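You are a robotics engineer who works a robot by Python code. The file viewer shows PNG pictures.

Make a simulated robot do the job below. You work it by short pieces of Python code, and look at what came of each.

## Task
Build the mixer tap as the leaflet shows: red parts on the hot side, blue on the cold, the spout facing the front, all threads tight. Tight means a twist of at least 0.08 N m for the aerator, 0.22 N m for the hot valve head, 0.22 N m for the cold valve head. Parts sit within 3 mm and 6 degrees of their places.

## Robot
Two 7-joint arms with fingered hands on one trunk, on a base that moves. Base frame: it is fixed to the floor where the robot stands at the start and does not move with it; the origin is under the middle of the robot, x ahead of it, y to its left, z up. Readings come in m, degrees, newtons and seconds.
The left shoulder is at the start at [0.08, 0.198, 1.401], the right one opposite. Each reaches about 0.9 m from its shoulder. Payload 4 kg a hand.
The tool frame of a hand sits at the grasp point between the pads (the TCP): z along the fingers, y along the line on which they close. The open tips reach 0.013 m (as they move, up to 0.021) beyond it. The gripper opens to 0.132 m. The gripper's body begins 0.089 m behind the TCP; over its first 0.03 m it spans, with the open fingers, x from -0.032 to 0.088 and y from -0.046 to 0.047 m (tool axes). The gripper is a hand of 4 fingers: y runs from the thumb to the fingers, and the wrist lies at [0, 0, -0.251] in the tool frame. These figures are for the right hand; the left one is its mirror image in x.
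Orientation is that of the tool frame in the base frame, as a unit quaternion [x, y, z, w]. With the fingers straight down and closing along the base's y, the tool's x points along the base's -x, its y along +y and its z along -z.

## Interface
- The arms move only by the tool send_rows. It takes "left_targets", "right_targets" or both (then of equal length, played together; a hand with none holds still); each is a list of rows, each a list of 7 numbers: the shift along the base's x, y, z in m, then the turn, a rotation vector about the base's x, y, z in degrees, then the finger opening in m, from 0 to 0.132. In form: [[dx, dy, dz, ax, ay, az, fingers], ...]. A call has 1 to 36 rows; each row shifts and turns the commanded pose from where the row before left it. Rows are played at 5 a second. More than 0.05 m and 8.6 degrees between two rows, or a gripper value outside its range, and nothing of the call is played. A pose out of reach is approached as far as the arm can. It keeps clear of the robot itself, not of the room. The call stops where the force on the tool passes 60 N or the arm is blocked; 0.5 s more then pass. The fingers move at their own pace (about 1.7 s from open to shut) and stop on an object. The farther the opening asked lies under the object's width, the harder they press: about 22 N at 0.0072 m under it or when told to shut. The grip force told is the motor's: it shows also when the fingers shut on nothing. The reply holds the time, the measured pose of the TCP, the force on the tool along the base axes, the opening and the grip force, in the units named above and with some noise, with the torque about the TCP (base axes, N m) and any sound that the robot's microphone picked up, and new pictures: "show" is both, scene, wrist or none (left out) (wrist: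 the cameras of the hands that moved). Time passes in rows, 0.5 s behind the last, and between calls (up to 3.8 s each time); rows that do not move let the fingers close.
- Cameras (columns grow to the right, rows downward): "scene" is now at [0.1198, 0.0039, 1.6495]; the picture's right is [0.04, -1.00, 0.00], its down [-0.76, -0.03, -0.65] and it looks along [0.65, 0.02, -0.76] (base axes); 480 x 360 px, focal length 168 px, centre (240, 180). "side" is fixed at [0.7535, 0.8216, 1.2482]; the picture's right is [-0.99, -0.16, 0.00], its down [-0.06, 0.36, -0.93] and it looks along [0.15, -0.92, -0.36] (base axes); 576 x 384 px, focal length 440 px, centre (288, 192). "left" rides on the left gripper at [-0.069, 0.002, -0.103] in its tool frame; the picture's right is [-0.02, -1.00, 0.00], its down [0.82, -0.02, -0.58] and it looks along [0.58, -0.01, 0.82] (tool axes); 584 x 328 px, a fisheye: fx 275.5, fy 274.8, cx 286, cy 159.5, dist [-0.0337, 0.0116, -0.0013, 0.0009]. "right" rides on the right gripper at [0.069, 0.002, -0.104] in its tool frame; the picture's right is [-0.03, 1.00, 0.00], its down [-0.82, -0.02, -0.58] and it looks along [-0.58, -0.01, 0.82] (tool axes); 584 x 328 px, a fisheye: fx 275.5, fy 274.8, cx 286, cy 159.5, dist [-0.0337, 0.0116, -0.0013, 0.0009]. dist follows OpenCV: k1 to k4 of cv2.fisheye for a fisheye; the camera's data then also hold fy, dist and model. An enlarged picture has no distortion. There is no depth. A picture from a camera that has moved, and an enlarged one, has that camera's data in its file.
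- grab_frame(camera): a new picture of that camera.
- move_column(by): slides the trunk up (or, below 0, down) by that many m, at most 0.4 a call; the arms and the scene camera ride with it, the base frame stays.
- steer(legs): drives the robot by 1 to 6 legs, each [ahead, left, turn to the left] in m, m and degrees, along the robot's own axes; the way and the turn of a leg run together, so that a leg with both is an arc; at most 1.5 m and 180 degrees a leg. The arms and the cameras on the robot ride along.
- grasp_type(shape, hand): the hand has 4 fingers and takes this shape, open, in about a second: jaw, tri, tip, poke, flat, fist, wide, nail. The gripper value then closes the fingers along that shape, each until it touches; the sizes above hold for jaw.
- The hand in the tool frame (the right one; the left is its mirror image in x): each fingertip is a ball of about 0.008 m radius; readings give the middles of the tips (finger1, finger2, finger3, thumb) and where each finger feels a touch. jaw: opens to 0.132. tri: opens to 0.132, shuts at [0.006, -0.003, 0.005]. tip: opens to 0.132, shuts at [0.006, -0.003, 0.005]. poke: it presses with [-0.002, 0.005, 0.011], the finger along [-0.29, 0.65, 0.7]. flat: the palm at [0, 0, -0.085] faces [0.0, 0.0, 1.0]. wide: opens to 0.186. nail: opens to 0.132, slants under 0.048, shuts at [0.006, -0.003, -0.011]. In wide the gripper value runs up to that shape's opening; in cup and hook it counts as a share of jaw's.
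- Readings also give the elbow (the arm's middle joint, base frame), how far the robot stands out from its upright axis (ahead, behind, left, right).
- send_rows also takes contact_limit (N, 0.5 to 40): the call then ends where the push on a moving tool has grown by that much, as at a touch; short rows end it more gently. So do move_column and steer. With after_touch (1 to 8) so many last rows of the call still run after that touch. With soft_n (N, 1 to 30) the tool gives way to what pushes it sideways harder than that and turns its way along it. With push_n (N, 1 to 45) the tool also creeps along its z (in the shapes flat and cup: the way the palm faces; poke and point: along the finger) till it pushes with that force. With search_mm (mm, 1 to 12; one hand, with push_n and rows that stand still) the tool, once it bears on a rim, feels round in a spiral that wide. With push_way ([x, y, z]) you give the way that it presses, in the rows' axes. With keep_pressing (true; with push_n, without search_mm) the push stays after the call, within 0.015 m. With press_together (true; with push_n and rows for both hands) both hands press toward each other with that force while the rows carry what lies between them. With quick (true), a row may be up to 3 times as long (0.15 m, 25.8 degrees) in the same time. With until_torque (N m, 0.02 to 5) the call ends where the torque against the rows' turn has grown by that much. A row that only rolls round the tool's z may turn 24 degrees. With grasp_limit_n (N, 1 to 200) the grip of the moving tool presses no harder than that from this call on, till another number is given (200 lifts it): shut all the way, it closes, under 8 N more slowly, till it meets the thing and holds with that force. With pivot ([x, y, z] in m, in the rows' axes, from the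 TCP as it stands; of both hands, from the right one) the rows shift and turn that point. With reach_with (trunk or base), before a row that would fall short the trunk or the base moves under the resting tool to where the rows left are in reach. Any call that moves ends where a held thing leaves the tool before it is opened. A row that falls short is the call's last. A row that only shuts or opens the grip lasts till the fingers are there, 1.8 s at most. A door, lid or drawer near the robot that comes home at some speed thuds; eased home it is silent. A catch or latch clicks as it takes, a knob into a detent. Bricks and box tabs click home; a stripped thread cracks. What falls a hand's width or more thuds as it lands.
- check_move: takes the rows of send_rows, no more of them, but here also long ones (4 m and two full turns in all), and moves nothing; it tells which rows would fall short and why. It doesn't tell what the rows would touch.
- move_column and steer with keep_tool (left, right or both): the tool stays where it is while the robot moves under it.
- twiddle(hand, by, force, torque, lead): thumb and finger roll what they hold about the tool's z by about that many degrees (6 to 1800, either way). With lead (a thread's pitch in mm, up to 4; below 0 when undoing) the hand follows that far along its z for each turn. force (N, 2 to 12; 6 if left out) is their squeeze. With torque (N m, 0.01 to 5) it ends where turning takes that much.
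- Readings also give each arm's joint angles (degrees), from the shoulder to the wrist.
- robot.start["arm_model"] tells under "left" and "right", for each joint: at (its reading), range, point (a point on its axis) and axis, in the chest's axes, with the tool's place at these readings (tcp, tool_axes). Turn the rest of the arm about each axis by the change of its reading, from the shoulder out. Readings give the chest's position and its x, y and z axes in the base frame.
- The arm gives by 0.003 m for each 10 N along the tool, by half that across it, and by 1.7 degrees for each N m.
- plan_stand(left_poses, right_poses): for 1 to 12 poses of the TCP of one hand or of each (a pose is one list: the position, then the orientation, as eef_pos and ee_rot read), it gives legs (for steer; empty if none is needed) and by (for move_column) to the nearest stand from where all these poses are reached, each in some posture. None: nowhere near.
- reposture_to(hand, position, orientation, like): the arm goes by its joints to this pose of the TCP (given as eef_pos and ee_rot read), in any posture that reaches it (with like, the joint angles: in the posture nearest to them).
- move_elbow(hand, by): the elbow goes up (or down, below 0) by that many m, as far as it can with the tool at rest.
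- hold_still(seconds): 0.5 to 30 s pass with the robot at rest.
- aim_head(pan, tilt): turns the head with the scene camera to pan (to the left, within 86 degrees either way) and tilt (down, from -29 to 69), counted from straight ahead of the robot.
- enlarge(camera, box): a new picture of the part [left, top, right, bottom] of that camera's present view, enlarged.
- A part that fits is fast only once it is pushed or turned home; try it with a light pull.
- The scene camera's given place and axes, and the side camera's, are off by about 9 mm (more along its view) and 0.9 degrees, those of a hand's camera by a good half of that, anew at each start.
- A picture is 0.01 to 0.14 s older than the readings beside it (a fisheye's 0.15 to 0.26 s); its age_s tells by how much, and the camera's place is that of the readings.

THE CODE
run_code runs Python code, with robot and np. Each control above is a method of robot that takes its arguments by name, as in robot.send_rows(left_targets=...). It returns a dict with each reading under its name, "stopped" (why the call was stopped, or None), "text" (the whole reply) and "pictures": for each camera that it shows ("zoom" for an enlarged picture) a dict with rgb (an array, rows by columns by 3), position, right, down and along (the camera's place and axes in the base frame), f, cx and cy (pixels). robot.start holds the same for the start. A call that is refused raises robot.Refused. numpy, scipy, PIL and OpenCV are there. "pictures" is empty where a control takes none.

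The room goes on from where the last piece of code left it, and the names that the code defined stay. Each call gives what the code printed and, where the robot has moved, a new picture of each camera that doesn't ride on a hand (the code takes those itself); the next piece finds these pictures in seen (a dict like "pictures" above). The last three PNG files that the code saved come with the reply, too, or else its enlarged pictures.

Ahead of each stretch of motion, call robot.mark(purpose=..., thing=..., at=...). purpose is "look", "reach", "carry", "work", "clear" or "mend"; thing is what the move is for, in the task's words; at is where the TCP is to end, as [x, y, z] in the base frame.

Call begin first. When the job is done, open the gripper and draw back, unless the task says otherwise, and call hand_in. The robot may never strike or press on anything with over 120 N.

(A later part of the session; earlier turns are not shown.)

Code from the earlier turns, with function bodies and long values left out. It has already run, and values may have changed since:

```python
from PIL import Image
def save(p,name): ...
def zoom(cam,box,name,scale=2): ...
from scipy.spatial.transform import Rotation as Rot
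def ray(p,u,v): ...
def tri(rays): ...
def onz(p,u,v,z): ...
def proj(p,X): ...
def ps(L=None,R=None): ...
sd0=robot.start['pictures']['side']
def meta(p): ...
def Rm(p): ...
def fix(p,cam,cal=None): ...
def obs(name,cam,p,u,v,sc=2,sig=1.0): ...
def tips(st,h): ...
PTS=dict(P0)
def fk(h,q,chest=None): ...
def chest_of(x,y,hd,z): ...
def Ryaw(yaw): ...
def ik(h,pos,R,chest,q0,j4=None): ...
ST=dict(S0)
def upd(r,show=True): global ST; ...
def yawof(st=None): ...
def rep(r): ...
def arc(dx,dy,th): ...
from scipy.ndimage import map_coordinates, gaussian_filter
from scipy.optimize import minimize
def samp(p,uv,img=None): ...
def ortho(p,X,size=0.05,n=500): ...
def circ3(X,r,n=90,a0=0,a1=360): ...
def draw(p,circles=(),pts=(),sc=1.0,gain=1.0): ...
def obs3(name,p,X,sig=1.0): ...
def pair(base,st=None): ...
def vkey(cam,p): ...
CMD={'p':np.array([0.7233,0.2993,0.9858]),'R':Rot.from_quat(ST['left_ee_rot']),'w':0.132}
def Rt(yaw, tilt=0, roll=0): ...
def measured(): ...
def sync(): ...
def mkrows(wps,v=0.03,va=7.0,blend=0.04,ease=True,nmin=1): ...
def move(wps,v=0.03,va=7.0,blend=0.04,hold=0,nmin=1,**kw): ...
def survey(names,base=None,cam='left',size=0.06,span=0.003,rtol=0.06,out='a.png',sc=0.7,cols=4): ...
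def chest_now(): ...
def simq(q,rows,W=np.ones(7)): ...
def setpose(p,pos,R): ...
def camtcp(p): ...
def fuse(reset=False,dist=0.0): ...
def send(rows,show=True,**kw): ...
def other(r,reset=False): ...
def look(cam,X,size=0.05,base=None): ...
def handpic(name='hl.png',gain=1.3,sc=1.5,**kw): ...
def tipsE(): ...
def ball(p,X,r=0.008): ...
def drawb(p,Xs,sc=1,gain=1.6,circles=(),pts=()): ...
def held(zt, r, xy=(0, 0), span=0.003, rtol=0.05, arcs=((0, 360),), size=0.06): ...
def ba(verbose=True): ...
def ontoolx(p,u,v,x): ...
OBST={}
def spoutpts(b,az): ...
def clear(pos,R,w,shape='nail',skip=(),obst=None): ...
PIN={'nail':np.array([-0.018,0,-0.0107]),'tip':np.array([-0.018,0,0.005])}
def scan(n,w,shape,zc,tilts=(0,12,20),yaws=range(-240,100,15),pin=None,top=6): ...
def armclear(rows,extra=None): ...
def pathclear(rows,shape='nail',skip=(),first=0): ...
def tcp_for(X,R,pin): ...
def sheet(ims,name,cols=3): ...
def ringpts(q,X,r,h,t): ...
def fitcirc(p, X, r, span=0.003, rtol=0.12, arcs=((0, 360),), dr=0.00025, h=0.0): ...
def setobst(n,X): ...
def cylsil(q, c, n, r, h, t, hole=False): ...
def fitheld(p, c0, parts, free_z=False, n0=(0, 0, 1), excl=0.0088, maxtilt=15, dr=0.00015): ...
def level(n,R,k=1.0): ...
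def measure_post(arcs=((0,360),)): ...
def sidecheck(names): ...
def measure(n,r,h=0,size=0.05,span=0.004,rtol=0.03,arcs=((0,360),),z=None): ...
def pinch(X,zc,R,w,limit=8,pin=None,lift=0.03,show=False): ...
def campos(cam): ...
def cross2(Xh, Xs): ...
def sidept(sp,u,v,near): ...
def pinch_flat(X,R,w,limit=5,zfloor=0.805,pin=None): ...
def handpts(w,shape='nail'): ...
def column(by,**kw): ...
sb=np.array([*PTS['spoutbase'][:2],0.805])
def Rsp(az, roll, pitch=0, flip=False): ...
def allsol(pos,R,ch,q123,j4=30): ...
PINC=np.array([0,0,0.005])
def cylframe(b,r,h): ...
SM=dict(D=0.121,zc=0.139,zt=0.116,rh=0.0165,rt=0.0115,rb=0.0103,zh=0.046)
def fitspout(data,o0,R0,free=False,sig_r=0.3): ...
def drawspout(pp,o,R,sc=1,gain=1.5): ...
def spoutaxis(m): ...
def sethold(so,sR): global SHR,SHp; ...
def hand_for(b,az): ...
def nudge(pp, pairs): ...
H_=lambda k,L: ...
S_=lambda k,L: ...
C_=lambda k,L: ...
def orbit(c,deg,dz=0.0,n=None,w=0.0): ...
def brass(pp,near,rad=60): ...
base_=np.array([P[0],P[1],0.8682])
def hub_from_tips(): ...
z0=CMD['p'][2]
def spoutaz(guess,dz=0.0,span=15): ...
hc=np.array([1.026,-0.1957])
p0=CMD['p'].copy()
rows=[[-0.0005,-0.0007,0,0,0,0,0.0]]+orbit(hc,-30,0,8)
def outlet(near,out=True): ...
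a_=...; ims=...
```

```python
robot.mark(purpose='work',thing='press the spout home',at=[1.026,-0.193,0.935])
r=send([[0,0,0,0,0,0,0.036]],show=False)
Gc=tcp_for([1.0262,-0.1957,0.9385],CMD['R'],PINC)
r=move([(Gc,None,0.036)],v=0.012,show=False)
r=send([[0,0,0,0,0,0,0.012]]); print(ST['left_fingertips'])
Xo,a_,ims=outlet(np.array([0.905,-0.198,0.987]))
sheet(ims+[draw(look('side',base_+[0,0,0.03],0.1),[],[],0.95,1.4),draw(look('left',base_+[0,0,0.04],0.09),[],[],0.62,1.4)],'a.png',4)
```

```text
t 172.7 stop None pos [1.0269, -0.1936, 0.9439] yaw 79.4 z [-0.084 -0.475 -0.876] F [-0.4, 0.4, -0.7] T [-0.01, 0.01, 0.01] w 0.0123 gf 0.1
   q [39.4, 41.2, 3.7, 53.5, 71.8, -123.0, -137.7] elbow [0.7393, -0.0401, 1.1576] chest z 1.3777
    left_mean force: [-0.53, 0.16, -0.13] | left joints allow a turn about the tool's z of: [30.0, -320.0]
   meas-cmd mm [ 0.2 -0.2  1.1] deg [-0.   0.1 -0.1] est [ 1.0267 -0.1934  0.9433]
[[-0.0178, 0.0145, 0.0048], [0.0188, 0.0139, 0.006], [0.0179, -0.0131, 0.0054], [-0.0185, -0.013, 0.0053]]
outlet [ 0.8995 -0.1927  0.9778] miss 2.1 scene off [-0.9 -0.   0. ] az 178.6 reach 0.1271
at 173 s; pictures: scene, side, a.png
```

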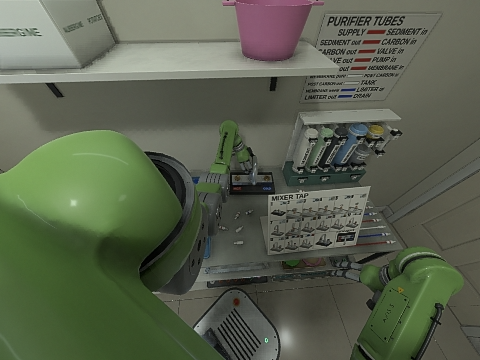

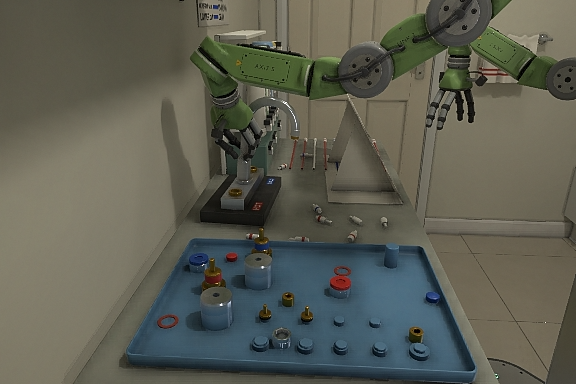

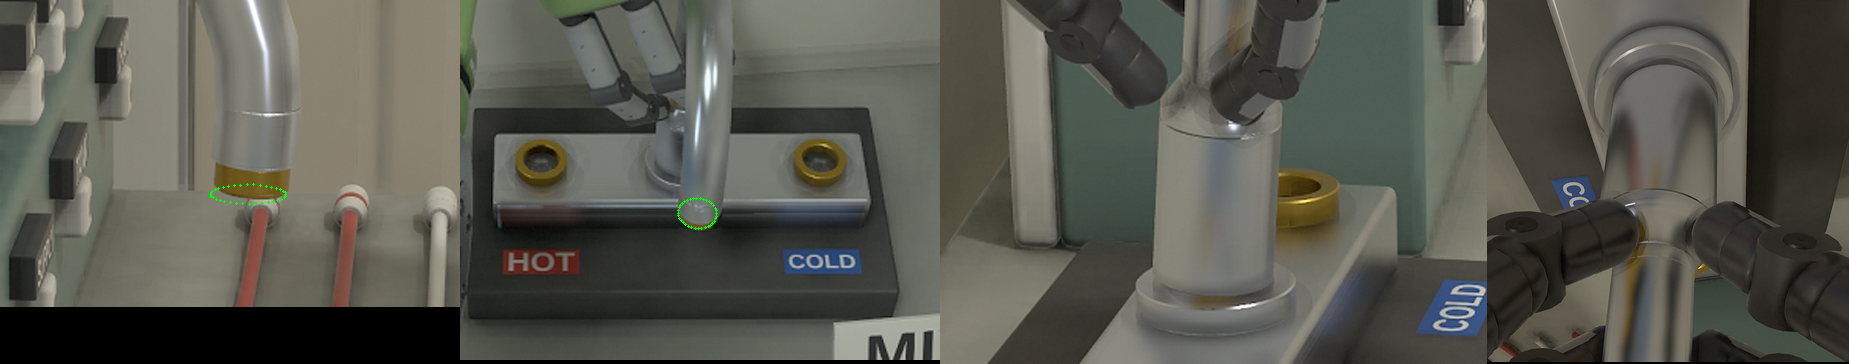

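```python
z0=CMD['p'][2]
r=send([[0,0,-0.001,0,0,0,0.012]]*16,contact_limit=12); print(ST['left_fingertips'], CMD['p'][2]-z0)
Xo,a_,ims=outlet(np.array([0.904,-0.195,0.984]))
sheet(ims+[draw(look('side',base_+[0,0,0.03],0.1),[],[],0.95,1.4),draw(look('left',base_+[0,0,0.04],0.09),[],[],0.62,1.4)],'a.png',4)
```

```text
t 176.6 stop None pos [1.0257, -0.1917, 0.9277] yaw 79.4 z [-0.08  -0.479 -0.874] F [-1.4, 0.6, 0.4] T [0.06, 0.05, 0.0] w 0.013 gf 0.1
   q [39.5, 41.9, 1.8, 51.8, 69.5, -119.1, -141.5] elbow [0.7387, -0.0422, 1.1575] chest z 1.3774
    left_touch: [[-0.0145, 0.0114, 0.011], [0.0138, 0.01, 0.0024], -, -] | left joints allow a turn about the tool's z of: [30.0, -330.0]
   meas-cmd mm [-0.3  1.6  0.7] deg [-0.2 -0.1  0. ] est [ 1.0266 -0.1931  0.9275]
[[-0.0178, 0.0145, 0.0048], [0.0181, 0.0145, 0.0047], [0.0178, -0.0145, 0.0053], [-0.0189, -0.0146, 0.0044]] -0.01584777891408451
outlet [ 0.9013 -0.1952  0.9817] miss 0.0 scene off [-1.  0.  0.] az 179.8 reach 0.1253
at 177 s; pictures: scene, side, a.png
```

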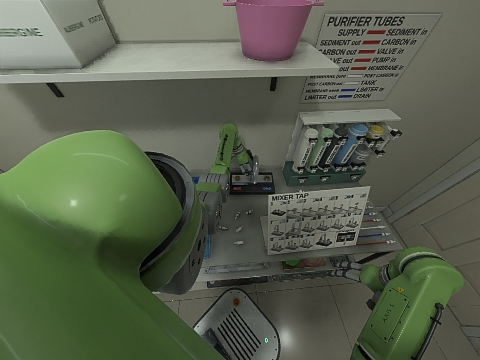

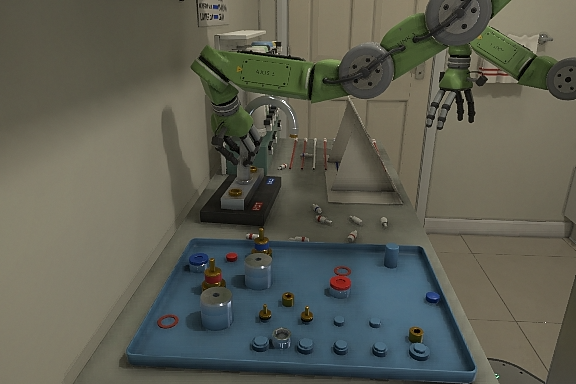

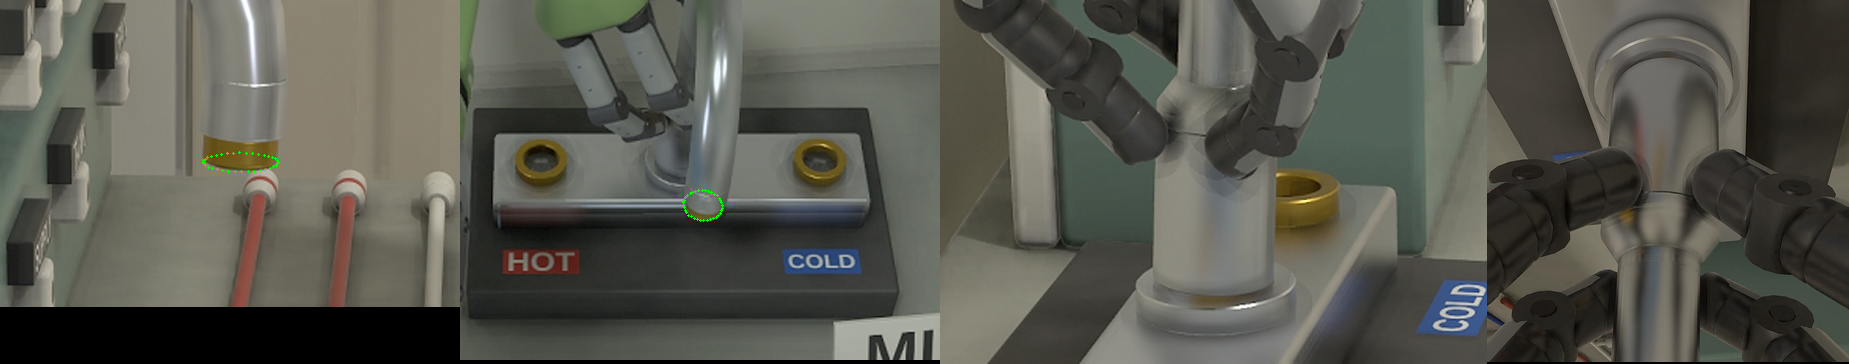

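```python
r=send([[0,0,0,0,0,0,0.0]]*4,grasp_limit_n=8); print(ST['left_fingertips'])
Xo,a_,ims=outlet(np.array([0.904,-0.195,0.984]))
sheet(ims+[draw(look('side',base_+[0,0,0.03],0.1),[],[],0.95,1.4),draw(look('left',base_+[0,0,0.04],0.09),[],[],0.62,1.4)],'a.png',4)
```

```text
t 178.2 stop None pos [1.0257, -0.1918, 0.9272] yaw 79.2 z [-0.08  -0.477 -0.875] F [-2.2, 3.6, 0.1] T [0.17, -0.03, -0.02] w 0.0065 gf 8.2
   q [39.4, 41.8, 1.8, 52.0, 69.4, -119.1, -141.5] elbow [0.7399, -0.0416, 1.1553] chest z 1.3774
    left_mean force: [-0.93, 2.1, 0.74] | left_touch: [[-0.0141, 0.0121, 0.0105], [0.0146, 0.0068, 0.0029], [0.0137, -0.0038, 0.0022], [-0.0147, -0.0083, 0.0078]] | left joints allow a turn about the tool's z of: [30.0, -330.0]
   meas-cmd mm [-0.8  1.7 -0.2] deg [ 0.  -0.1 -0. ] est [ 1.0264 -0.1927  0.9274]
[[-0.0189, 0.0148, 0.0051], [0.0181, 0.0088, 0.0056], [0.0177, -0.0071, 0.0037], [-0.0183, -0.0116, 0.0052]]
outlet [ 0.902  -0.2066  0.9797] miss 0.8 scene off [-0.9  0.   0. ] az 185.0 reach 0.1251
at 179 s; pictures: scene, side, a.png
```

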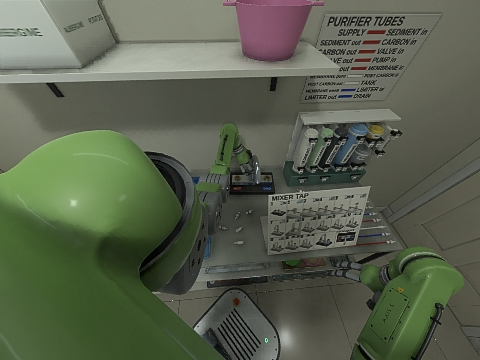

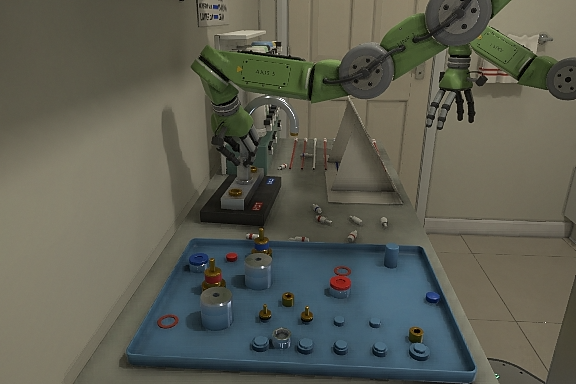

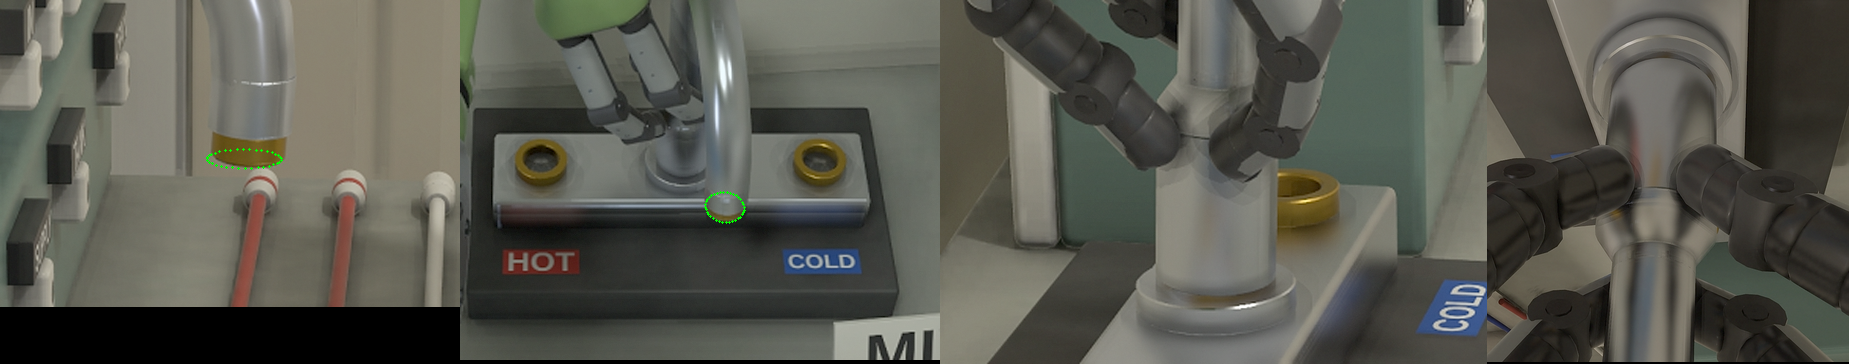

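```python
r=send([[0.00125,0.00125,0,0,0,0,0.0]]*2+[[0,0,0,0,0,0,0.0]]*2); print(ST['left_fingertips'])
Xo,a_,ims=outlet(np.array([0.905,-0.2,0.984]))
c2_=look('scene',[0.96,-0.2,0.96],0.2)
sheet([drawspout(c2_,base_,Rot.from_euler('z',a_,degrees=True),1.5),drawspout(look('side',base_+[-0.05,0,0.1],0.24),base_,Rot.from_euler('z',a_,degrees=True),1.4)],'a.png',4)
```

```text
t 179.7 stop None pos [1.0279, -0.1901, 0.9265] yaw 79.2 z [-0.08  -0.477 -0.875] F [-3.5, 1.4, 1.9] T [0.11, 0.1, -0.01] w 0.0057 gf 7.6
   q [39.7, 42.7, 1.4, 50.8, 69.2, -118.6, -142.2] elbow [0.7419, -0.0376, 1.1588] chest z 1.3774
    left_mean force: [-3.31, 1.66, 1.34] | left_touch: [[-0.0144, 0.0134, 0.0141], -, -, [-0.0155, -0.0105, 0.0138]] | left joints allow a turn about the tool's z of: [30.0, -330.0]
   meas-cmd mm [-0.9 -0.4 -0.8] deg [-0.   0.1 -0.1] est [ 1.0288 -0.1903  0.9273]
[[-0.0189, 0.0148, 0.0051], [0.0186, 0.0066, 0.0038], [0.0181, -0.0051, 0.0028], [-0.0187, -0.0102, 0.0041]]
outlet [ 0.9032 -0.2046  0.9833] miss 0.2 scene off [-1.2  0.1  0. ] az 184.1 reach 0.1238
at 180 s; pictures: scene, side, a.png
```

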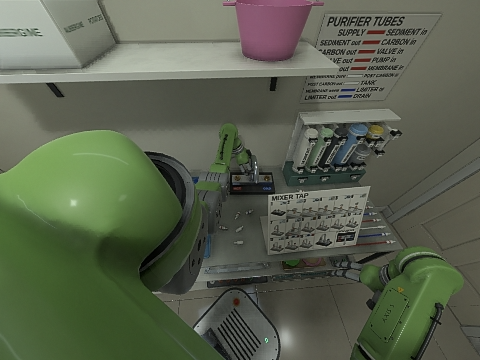

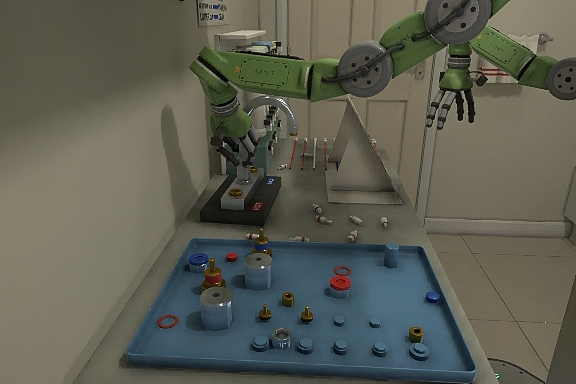

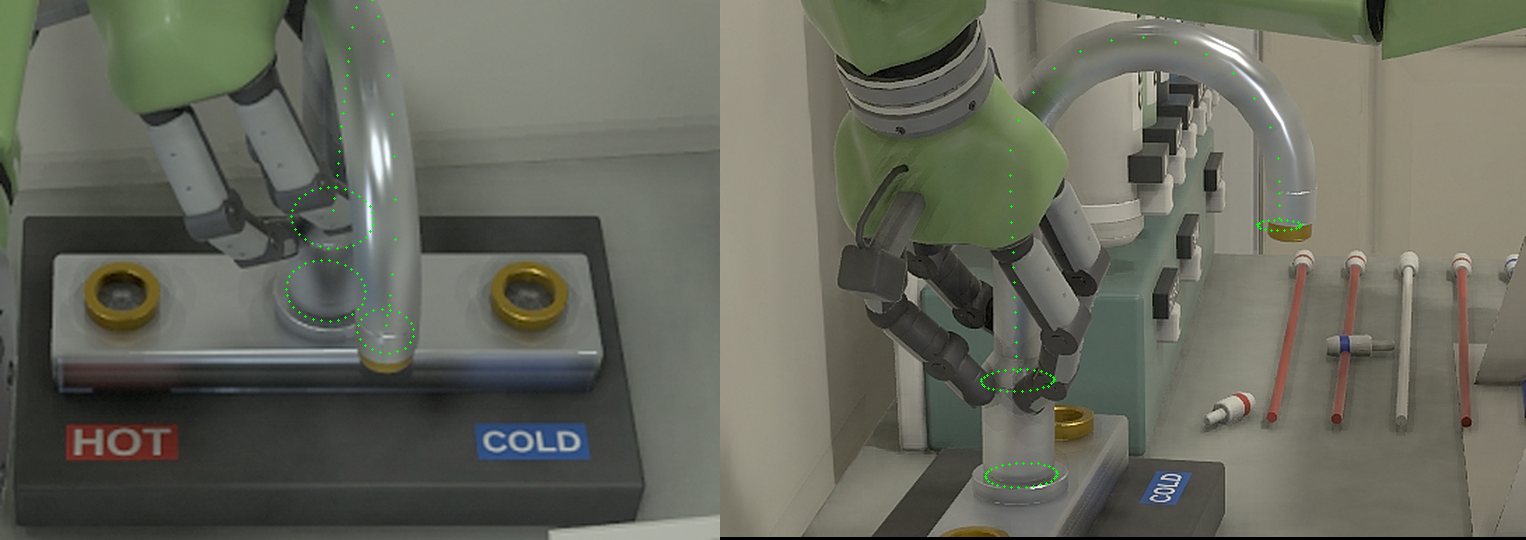

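```python
def wristtop(px,y,z_tcp):
    o,d=ray(fix(sd0,'side'),*px); X=o+d*(y-o[1])/d[1]; print(X,X[2]-z_tcp)
wristtop((392,111),0.225,0.835); wristtop((232,23),-0.21,0.9395); wristtop((303,92),0.03,0.8405)
apexB=base_+[-0.0595,-0.0007,0.1418+0.0595]
RT=Rt(180.7); GT=apexB+[0,0,0.005-0.0027-0.002]
p0=CMD['p'].copy(); ln=np.array([0.18,0.98,0])
wps=[(p0+ln*0.045+[0,0,0.03],None,0.04),([0.985,-0.105,1.05],Rt(125,14)),([0.945,-0.14,1.102],Rt(170,3)),([0.95,-0.197,1.102],RT),(GT+[-0.002,0,0.012],RT)]
rows=mkrows(wps,v=0.025,blend=0.015)
SPOUT=spoutpts(base_,184); SPOUT[:,2]+=0.004
armclear(rows); pathclear(rows,'tip',first=2); print(robot.check_move(left_targets=rows)['text'][:300])
Image.new('RGB',(8,8)).save('x.png')
```

```text
[0.7093 0.225  1.132 ] 0.29696928354651964
[ 1.0449 -0.21    1.234 ] 0.2944784164025551
[0.8518 0.03   1.123 ] 0.2824757968377434
arm clear spout 0.105 leaflet 0.157 q end [  24.   16.   69.   32.   66. -156.   -1.]
hand clear 0.006 ('spout', 20) rows 21
every row is in reach
left fingertips at the last pose, as now bent (base frame): [[0.948, -0.211, 1.077], [0.983, -0.203, 1.078], [0.983, -0.191, 1.079], [0.946, -0.186, 1.077]]
at 180 s; pictures: scene, side, x.png
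```

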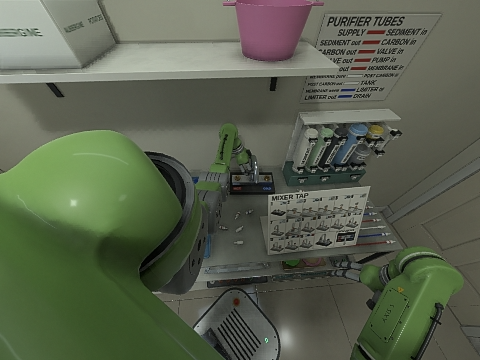

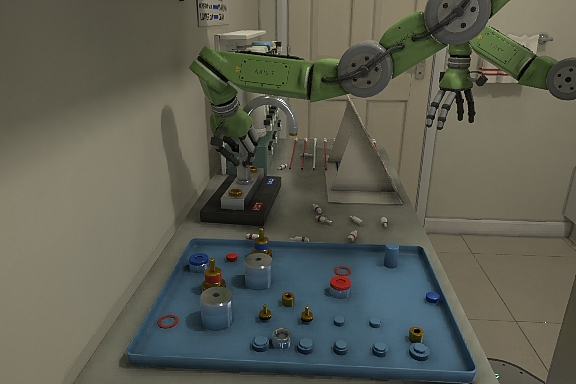

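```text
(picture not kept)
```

```python
robot.mark(purpose='mend',thing='grip the spout by its arc to set it facing the front',at=list(GT+[-0.012,0,-0.003]))
r=send([[0,0,0,0,0,0,0.042]],show=False,grasp_limit_n=200)
p0=CMD['p'].copy()
wps=[(p0+ln*0.045+[0,0,0.03],None,0.042),([0.985,-0.105,1.05],Rt(125,14)),([0.945,-0.14,1.10],Rt(170,3)),([0.948,-0.20,1.10],RT),(GT+[-0.012,-0.004,0.016],RT)]
rows=mkrows(wps,v=0.025,blend=0.015); r=send(rows)
def autospout(x0,pics,pivot=0.02,free=(0,1,2,3)):
    # x = tilt toward +x, tilt toward +y, azimuth (degrees), lift (mm); the hub stays on the post
    A=spoutaxis(SM); segs=[A[60:200:10],A[200:400:6],A[400:440:8]]; dat=[]
    for pp in pics: dat.append((pp,fix(pp,pp['cam']),gaussian_filter(pp['rgb'].astype(float),(0.8,0.8,0))))
    def pose(x):
        R=Rot.from_rotvec(np.radians([-x[1],x[0],0]))*Rot.from_euler('z',x[2],degrees=True); return base_+[0,0,pivot+x[3]/1000]-R.apply([0,0,pivot]),R
    def sc(x,d):
        o,R=pose(x); s=0
        for pp,q,img in dat:
            for B in segs[1:]:
                X=R.apply(B)+o; T=np.gradient(X,axis=0); N=np.cross(T,X-q['position']); N/=np.linalg.norm(N,axis=1)[:,None]
                for sg in(-1,1): s+=np.sqrt(np.linalg.norm(samp(pp,proj(q,X+sg*N*(SM['rt']-d)),img)-samp(pp,proj(q,X+sg*N*(SM['rt']+d)),img),axis=1)+1).sum()
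        return -s
    x0=np.array(x0,float); cand=[]
    for a in np.arange(-2,2.1,0.5):
        for b in np.arange(-3,3.1,0.5):
            for c in np.arange(-7,7.1,1): x=x0+[a,b,c,0]; cand.append((sc(x,0.0012),x))
    cand.sort(key=lambda c:c[0]); res=[]
    for _,x in cand[:4]:
        s=minimize(sc,x,args=(0.0007,),method='Nelder-Mead',options=dict(initial_simplex=[x]+[x+np.eye(4)[k]*0.5 for k in range(4)],xatol=0.02,fatol=0.1)); res.append((s.fun,s.x))
    res.sort(key=lambda c:c[0]); x=res[0][1]; print('spout tilt x %.1f y %.1f az %.1f lift %.1f'%tuple(x),[round(r_[0]) for r_ in res]); return x,pose(x)
def spics():
    c2_=look('scene',[0.95,-0.2,0.99],0.22); s_=look('side',base_+[-0.06,0,0.13],0.2); c2_['cy']+=0.6; return [c2_,s_]
pics=spics(); x,(so,sR)=autospout([-3.5,0,185,1],pics)
hp=look('left',so+sR.apply([0.08,0,0.19]),0.1)
sheet([drawspout(pics[0],so,sR,1.3),drawspout(pics[1],so,sR,1.2),drawspout(hp,so,sR,0.8)],'a.png')
```

```text
t 186.3 stop None pos [0.9558, -0.2004, 1.0853] yaw -179.5 z [-0.004  0.006 -1.   ] F [-0.4, -0.1, -0.7] T [-0.04, 0.02, 0.03] w 0.0414 gf 0.0
   q [23.7, 14.9, 71.4, 29.5, 67.7, -156.9, -0.3] elbow [0.6825, -0.0937, 1.2383] chest z 1.3752
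    left joints allow a turn about the tool's z of: [170.0, -190.0]
   meas-cmd mm [ 1.   0.3 -0.6] deg [ 0.3  0.3 -0.1] est [ 0.9555 -0.2003  1.0856]
spout tilt x -5.2 y -0.1 az 188.3 lift 1.6 [-711, -711, -711, -711]
at 186 s; pictures: scene, side, a.png
```

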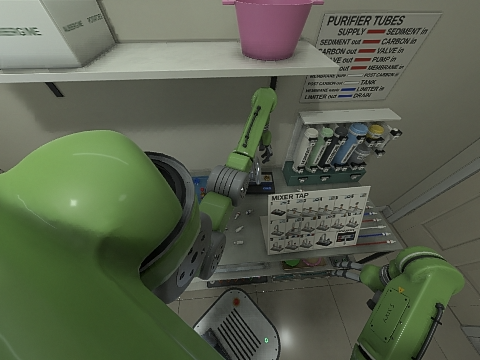

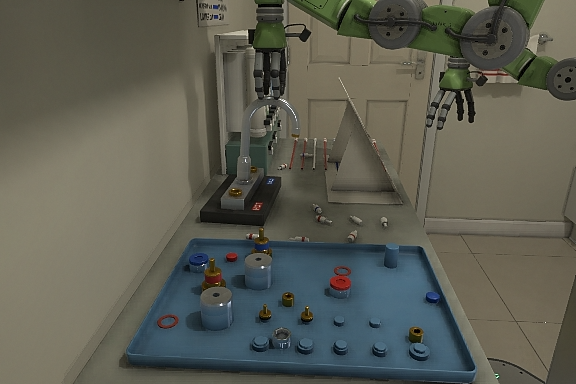

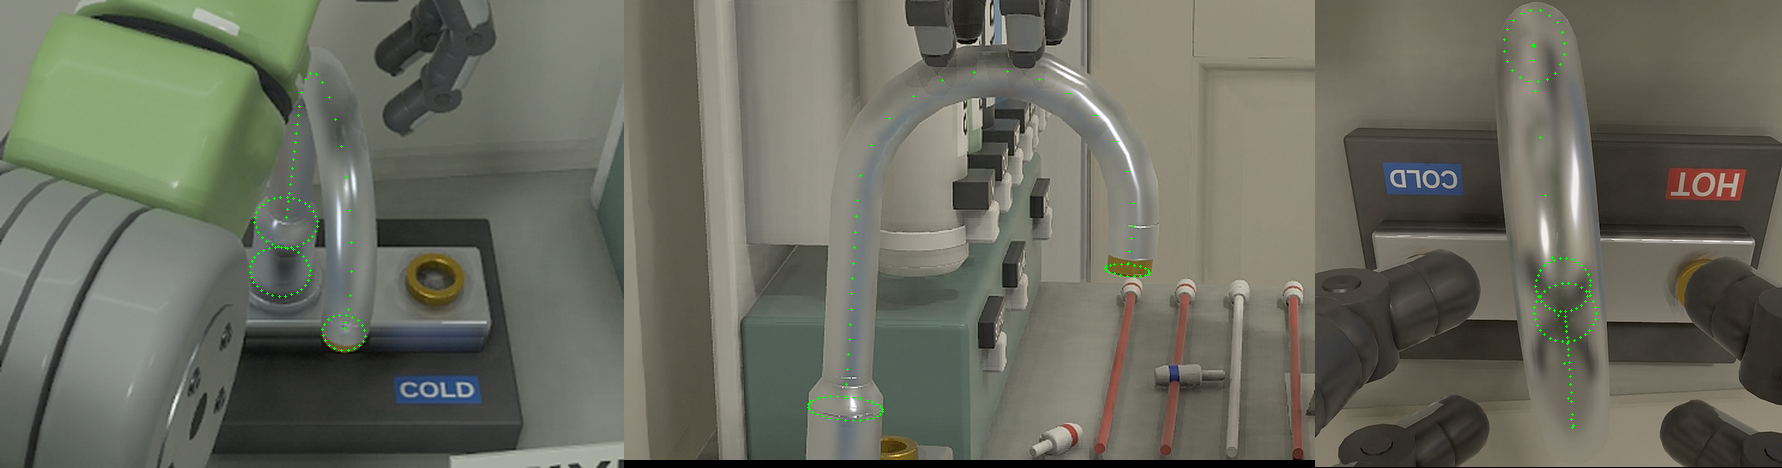

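```python
SHR=(Rt(0)).inv()  # spout axes in the tool frame when the camera is on the outlet's side
SHp=-SHR.apply([0.0595,0,0.2025])
Rg=sR*SHR.inv(); Gg=so-Rg.apply(SHp); print(Gg,Rg.as_matrix()[:,2])
r=move([(Gg+[0,0,0.008],Rg,0.042),(Gg,Rg,0.042)],v=0.006,va=3,contact_limit=3,show=False); print(r['stopped'])
r=send([[0,0,0,0,0,0,0.015]]*2); print(ST['left_fingertips'])
pics=spics(); x,(so,sR)=autospout(x,pics)
sethold(so,sR)
w1=hand_for(base_+[0,0,0.004],180.7)
r=move([(w1[0],w1[1],0.015)],v=0.004,va=2,hold=1); print(ST['left_fingertips'])
pics=spics(); x,(so,sR)=autospout([0,0,181,4],pics)
hp=look('left',so+sR.apply([0.08,0,0.19]),0.1)
sheet([drawspout(pics[0],so,sR,1.1),drawspout(pics[1],so,sR,1.05),drawspout(hp,so,sR,0.7)],'a.png')
```

```text
[ 0.9514 -0.2047  1.0662] [ 0.0907  0.0021 -0.9959]
None
t 189.5 stop None pos [0.9522, -0.206, 1.0662] yaw -172.1 z [ 0.09   0.002 -0.996] F [0.4, 0.3, 1.0] T [0.03, 0.02, 0.02] w 0.0179 gf 9.3
   q [22.0, 5.8, 74.4, 35.7, 54.7, -144.2, -2.7] elbow [0.6584, -0.0923, 1.2163] chest z 1.3783
    left_mean force: [0.26, -0.02, 0.12] | left_touch: [[-0.0178, 0.0111, 0.0034], [0.0184, 0.0114, 0.0046], [0.0178, -0.0108, 0.004], [-0.0176, -0.011, 0.0049]] | left joints allow a turn about the tool's z of: [180.0, -180.0]
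   meas-cmd mm [ 0.6 -0.8 -0.2] deg [-0.   0.  -0.1] est [ 0.952  -0.2053  1.0663]
[[-0.0171, 0.0153, 0.004], [0.0186, 0.0148, 0.0055], [0.0186, -0.0148, 0.0041], [-0.0182, -0.0159, 0.0045]]
spout tilt x -4.6 y -0.4 az 188.3 lift 1.5 [-659, -659, -658, -658]
t 191.6 stop None pos [0.9659, -0.1961, 1.074] yaw -179.3 z [ 0.008 -0.006 -1.   ] F [-0.1, 0.3, -2.0] T [-0.02, 0.01, -0.01] w 0.0162 gf 6.9
   q [24.8, 14.8, 71.1, 27.6, 60.5, -148.3, -8.6] elbow [0.6854, -0.0922, 1.2398] chest z 1.3783
    left_touch: [[-0.0183, 0.0103, 0.0058], [0.019, 0.0107, 0.0048], [0.0176, -0.0105, 0.003], [-0.0184, -0.011, 0.005]] | left joints allow a turn about the tool's z of: [170.0, -190.0]
   meas-cmd mm [ 0.6 -0.1 -0.4] deg [0.  0.2 0.2] est [ 0.9659 -0.1961  1.0742]
[[-0.0183, 0.0139, 0.004], [0.0176, 0.0145, 0.0042], [0.0178, -0.0145, 0.0039], [-0.0182, -0.0136, 0.0044]]
spout tilt x -0.9 y -0.2 az 175.4 lift 3.6 [-670, -670, -670, -670]
at 192 s; pictures: scene, side, a.png
```

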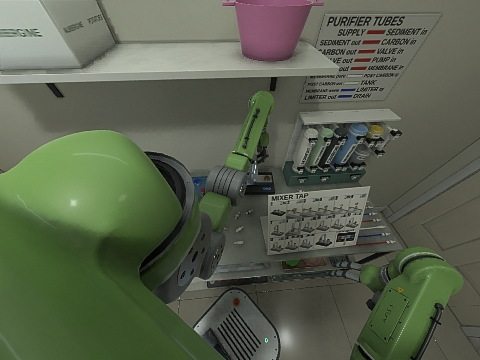

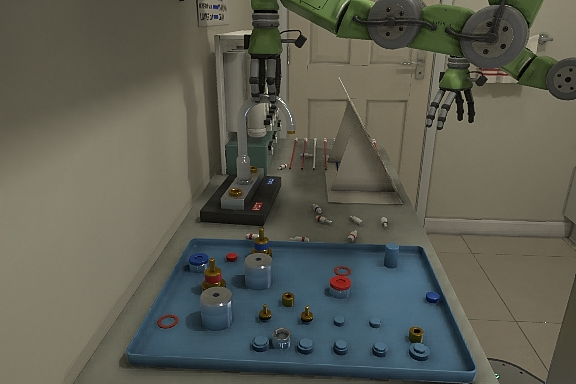

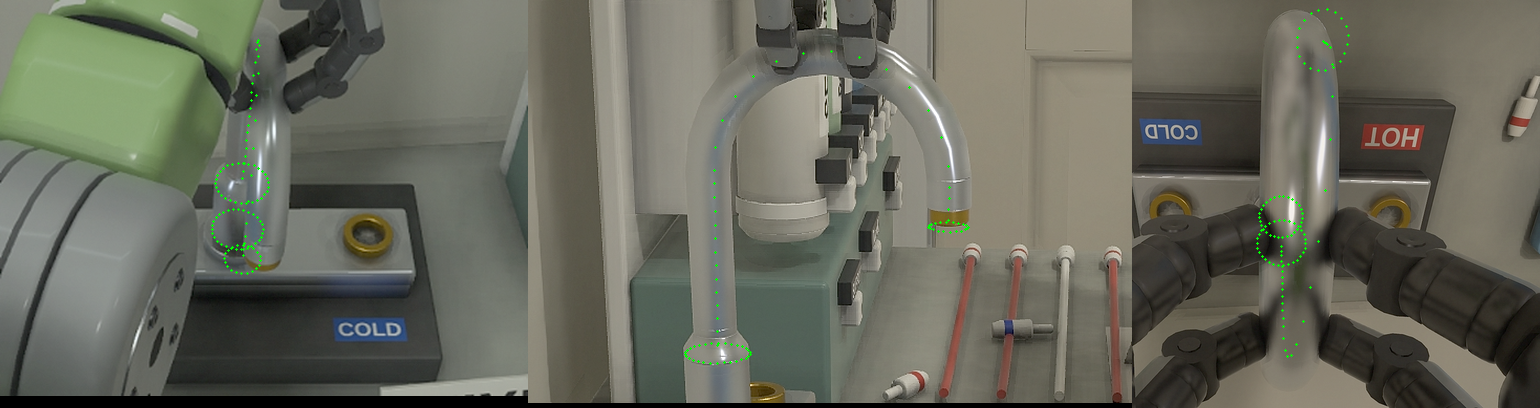

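```python
def spics(): 
    c2_=look('scene',[0.95,-0.2,0.99],0.22); s_=look('side',base_+[-0.06,0,0.13],0.2); c2_['cy']+=0.6
    return [c2_,s_,look('left',base_+[-0.08,0,0.19],0.1)]
pics=spics(); x,(so,sR)=autospout([0,0,181,4],pics)
robot.mark(purpose='work',thing='press the spout home',at=list(CMD['p']-[0,0,0.006]))
z0=CMD['p'][2]
r=send([[0,0,0,0,0,0,0.010]]+[[0,0,-0.001,0,0,0,0.010]]*10,contact_limit=14); print(ST['left_fingertips'],CMD['p'][2]-z0)
pics=spics(); x,(so,sR)=autospout([0,0,181,0],pics)
sheet([drawspout(pics[0],so,sR,1.1),drawspout(pics[1],so,sR,1.05),drawspout(pics[2],so,sR,0.7)],'a.png')
```

```text
spout tilt x 0.1 y 0.8 az 181.6 lift 1.6 [-1087, -1087, -1087, -1086]
t 194.8 stop stopped in row 11 (left hand): the force on the tool changed by as much as was asked; the commanded pose now lies on the row's line, as far along as the tool got pos [0.9634, -0.1974, 1.0723] yaw -179.5 z [ 0.016 -0.006 -1.   ] F [-2.7, -1.6, 0.2] T [0.0, -0.06, -0.02] w 0.0158 gf 17.6
   q [24.7, 14.1, 70.9, 28.5, 59.7, -147.4, -9.3] elbow [0.6841, -0.0922, 1.2348] chest z 1.3776
    left_touch: [[-0.02, 0.0107, 0.0081], [0.0169, 0.0111, 0.0036], [0.0176, -0.0113, 0.0038], [-0.0178, -0.0099, 0.0039]] | left joints allow a turn about the tool's z of: [170.0, -190.0] | heard: snap | stopped in row 11 (left hand): the force on the tool changed by as much as was asked; the commanded pose now lies on the row's line, as far along as the tool got
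   meas-cmd mm [-1.3 -0.4  8. ] deg [-0.  -0.4 -0.1] est [ 0.9645 -0.1965  1.0721]
[[-0.0182, 0.0129, 0.0041], [0.0177, 0.0143, 0.0036], [0.0179, -0.0126, 0.0037], [-0.0182, -0.0124, 0.0037]] -0.0020284924629547785
spout tilt x -0.4 y 0.2 az 181.0 lift 0.1 [-1085, -1073, -1070, -1065]
at 195 s; pictures: scene, side, a.png
```

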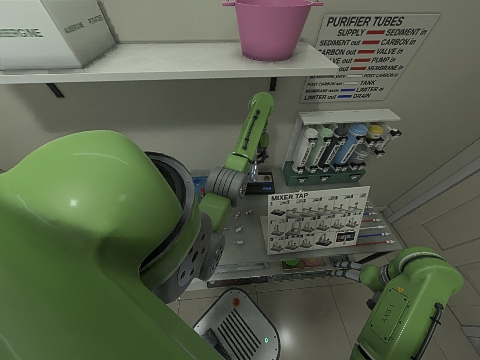

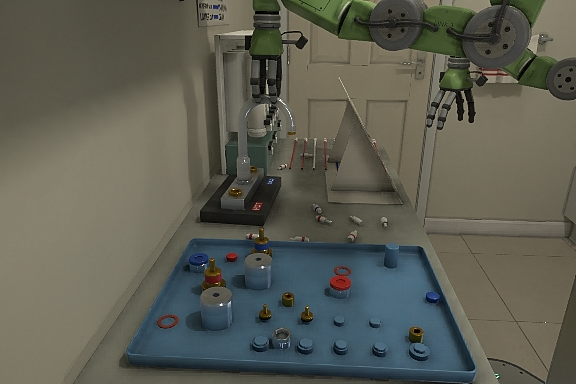

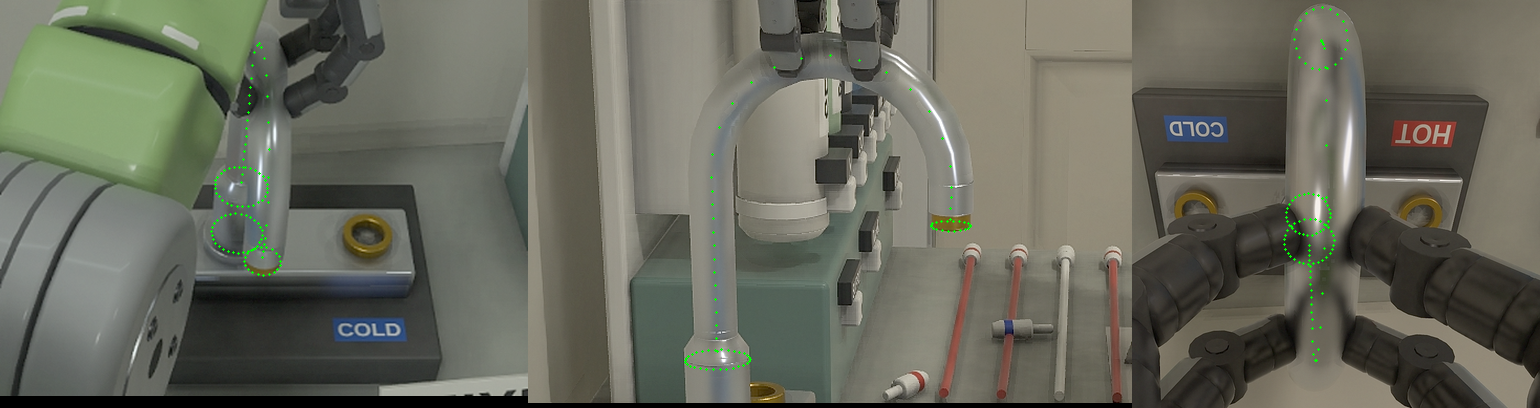

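```python
z0=CMD['p'][2]
r=send([[0.0005,0.0002,0.0008,0,0,0,0.010]]+[[0,0,0.0008,0,0,0,0.010]]*3,contact_limit=5); print(CMD['p'][2]-z0)
pics=spics(); x,(so,sR)=autospout([0,0,181,0],pics)
Xo,a_,ims=outlet(base_+[-0.119,-0.002,0.1205])
OUT=Xo.copy()
A=spoutaxis(SM); SPOUT=np.concatenate([np.c_[sR.apply(A[::4])+so,np.full(len(A[::4]),0.0112)],[[*(so+[0,0,z]),0.0165] for z in np.arange(0.005,0.046,0.005)]])
LEAF=np.array([[0.772-0.143*t+0.086*s,-0.2386-0.019*t-s,1.071-0.269*t] for t in np.linspace(0,1,28) for s in np.arange(0,0.3,0.01)]+[[0.735+0.085*t,-0.27-s,1.0-0.2*t] for t in np.linspace(0,1,15) for s in (0,0.02)])
def leafclear(pos,R,w,shape='tip'):
    Hs=handpts(w,shape); X=R.apply(Hs[:,:3])+pos; return (np.linalg.norm(X[:,None]-LEAF,axis=2)-Hs[:,3:4]).min()
def spoutclear(pos,R,w,shape='tip',zmin=0):
    Hs=handpts(w,shape); X=R.apply(Hs[:,:3])+pos; S=SPOUT[SPOUT[:,2]>zmin]; return (np.linalg.norm(X[:,None]-S[:,:3],axis=2)-S[:,3]-Hs[:,3:4]).min()
pc=OUT+[0,0,-0.003]
for camup in (False,True):
    for t in (40,50,60):
        s=''
        for az in range(50,290,15):
            R=Rt(az+180,-t) if camup else Rt(az,t); pos=tcp_for(pc,R,[0.018 if camup else -0.018,0,0.005])
            s+=' %d:%.0f/%.0f'%(az,min(spoutclear(pos,R,w) for w in(0.026,0.036))*1000,min(99,leafclear(pos,R,0.036)*1000))
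        print(camup,t,s)
Image.new('RGB',(8,8)).save('x.png')
```

```text
t 196.4 stop stopped in row 4 (left hand): the force on the tool changed by as much as was asked; the commanded pose now lies on the row's line, as far along as the tool got pos [0.9633, -0.1972, 1.0725] yaw -179.4 z [ 0.016 -0.006 -1.   ] F [-1.1, -2.1, -1.8] T [-0.01, -0.03, 0.01] w 0.0157 gf 17.8
   q [24.7, 13.7, 71.5, 28.5, 59.9, -147.6, -9.2] elbow [0.6823, -0.0896, 1.2368] chest z 1.3774
    left_touch: [[-0.0197, 0.0107, 0.0067], [0.0182, 0.0109, 0.0036], [0.0192, -0.0101, 0.0047], [-0.0181, -0.0102, 0.0044]] | left joints allow a turn about the tool's z of: [170.0, -190.0] | stopped in row 4 (left hand): the force on the tool changed by as much as was asked; the commanded pose now lies on the row's line, as far along as the tool got
   meas-cmd mm [-0.6 -0.  -3. ] deg [-0.   0.   0.1] est [ 0.9645 -0.1963  1.0724]
0.00022165620382108564
spout tilt x -0.4 y 0.2 az 180.9 lift 0.2 [-1100, -1100, -1100, -1083]
outlet [ 0.9069 -0.1972  0.9877] miss 0.5 scene off [-0.6 -0.4  0. ] az 180.7 reach 0.1197
False 40  50:-16/99 65:-19/99 80:-13/95 95:-4/87 110:2/84 125:2/85 140:2/71 155:2/52 170:2/42 185:2/16 200:2/11 215:2/19 230:2/35 245:2/56 260:-0/71 275:-8/85
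False 50  50:-15/99 65:-9/99 80:-1/99 95:2/92 110:2/85 125:2/82 140:2/70 155:2/51 170:2/31 185:2/16 200:2/9 215:2/17 230:2/27 245:2/44 260:2/69 275:2/83
False 60  50:-5/99 65:2/99 80:2/99 95:2/98 110:2/87 125:2/81 140:2/71 155:2/50 170:2/31 185:2/-2 200:2/-18 215:2/-12 230:2/-7 245:2/15 260:2/52 275:2/83
True 40  50:-16/99 65:-19/99 80:-13/95 95:-4/87 110:2/84 125:2/85 140:2/71 155:2/52 170:2/42 185:2/31 200:2/27 215:2/34 230:2/45 245:2/56 260:-0/71 275:-8/85
True 50  50:-15/99 65:-9/99 80:-1/99 95:2/92 110:2/85 125:2/82 140:2/70 155:2/51 170:2/31 185:2/16 200:2/9 215:2/17 230:2/27 245:2/44 260:2/69 275:2/83
True 60  50:-5/99 65:2/99 80:2/99 95:2/98 110:2/87 125:2/81 140:2/71 155:2/50 170:2/31 185:2/-2 200:2/-18 215:2/-12 230:2/-7 245:2/15 260:2/52 275:2/83
at 196 s; pictures: scene, side, x.png
```

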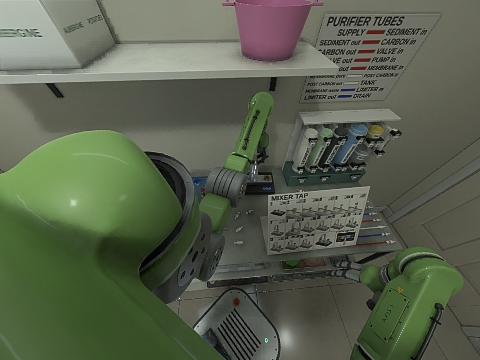

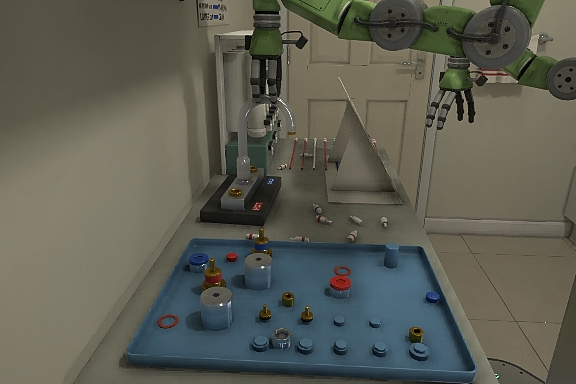

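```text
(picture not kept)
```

```python
PTS['aer']=np.array([0.8423,0.3087,0.8235]); OBST['aer']=[(0.8423,0.3087,0.0132,0.8235)]
OBST['peg']=[(sb[0],sb[1],0.0125,0.848)]
for n,rr,zz in(('post',0.022,0.869),('hot',0.016,0.869),('cold',0.016,0.869)): OBST['tap_'+n]=[(PTS[n][0],PTS[n][1],rr,zz)]
OBST['body']=[(1.027-0.0127*(y+0.196)*1+dx,y,0.008,0.8617) for y in np.arange(-0.302,-0.089,0.006) for dx in(-0.018,-0.009,0,0.009,0.018)]
scan('aer',0.036,'tip',0.816,tilts=(47,),yaws=range(-185,-135,5))
RA=Rt(-165,47); GA=tcp_for([0.8423,0.3087,0.816],RA,PIN['tip']); print(clear(GA,RA,0.036,'tip',skip=('aer',))[:3])
robot.mark(purpose='clear',thing='spout',at=[0.93,-0.12,1.10])
r=send([[0,0,0,0,0,0,0.038]],show=False)
robot.mark(purpose='reach',thing='aerator',at=list(GA))
p0=CMD['p'].copy()
rows=mkrows([(p0+[-0.004,0,0.028],None,0.038),(p0+[-0.015,0.06,0.028],Rt(180,3)),([0.89,0.12,0.99],Rt(188,25)),(GA+[-0.015,-0.01,0.09],RA),(GA+[-0.008,-0.002,0.035],RA)],v=0.035,blend=0.015)
armclear(rows); pathclear(rows,'tip',first=1); t=robot.check_move(left_targets=rows)['text']; print(t[:200])
if t.startswith('every'):
    r=send(rows)
    Xa,im=measure('aer',0.013,0.018,size=0.06,rtol=0.04)
    sheet([im,handpic(None,sc=1.2),draw(look('side',PTS['aer']+[0,0,0.01],0.1),[(Xa,0.013)],[],1.1,1.3)],'a.png')
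```

```text
aer tilt 47 -185:5 -180:2 -175:1 -170:2 -165:4 -160:6 -155:8 -150:5 -145:3 -140:1
[(np.float64(0.0035691381099937063), 'jumpB'), (np.float64(0.009795747107135763), 'wall'), (np.float64(0.012092257715692485), 'stub1')]
arm clear spout 0.186 leaflet 0.168 q end [ 104.  -18.   29.   84.   53.  -70. -122.]
hand clear 0.011 ('spout', 1) rows 20
every row is in reach
left fingertips at the last pose, as now bent (base frame): [[0.841, 0.281, 0.852], [0.866, 0.288, 0.878], [0.851, 0.34, 0.878], [0.828, 0.333, 0.852]]
t 202.7 stop None pos [0.8433, 0.3103, 0.8695] yaw -165.1 z [ 0.705  0.188 -0.684] F [-0.2, 0.0, 0.5] T [0.0, -0.04, -0.03] w 0.0385 gf 0.1
   q [102.5, -18.2, 33.1, 77.4, 54.2, -69.7, -122.7] elbow [0.5001, 0.0023, 1.0661] chest z 1.3775
    left joints allow a turn about the tool's z of: [50.0, -320.0]
   meas-cmd mm [1.1 1.3 2. ] deg [-0.   0.1 -0.1] est [0.8436 0.31   0.8692]
aer [0.8426 0.3083 0.8235] [ 0.3 -0.4  0. ] r 0.0128 s 6.5
at 203 s; pictures: scene, side, a.png
```

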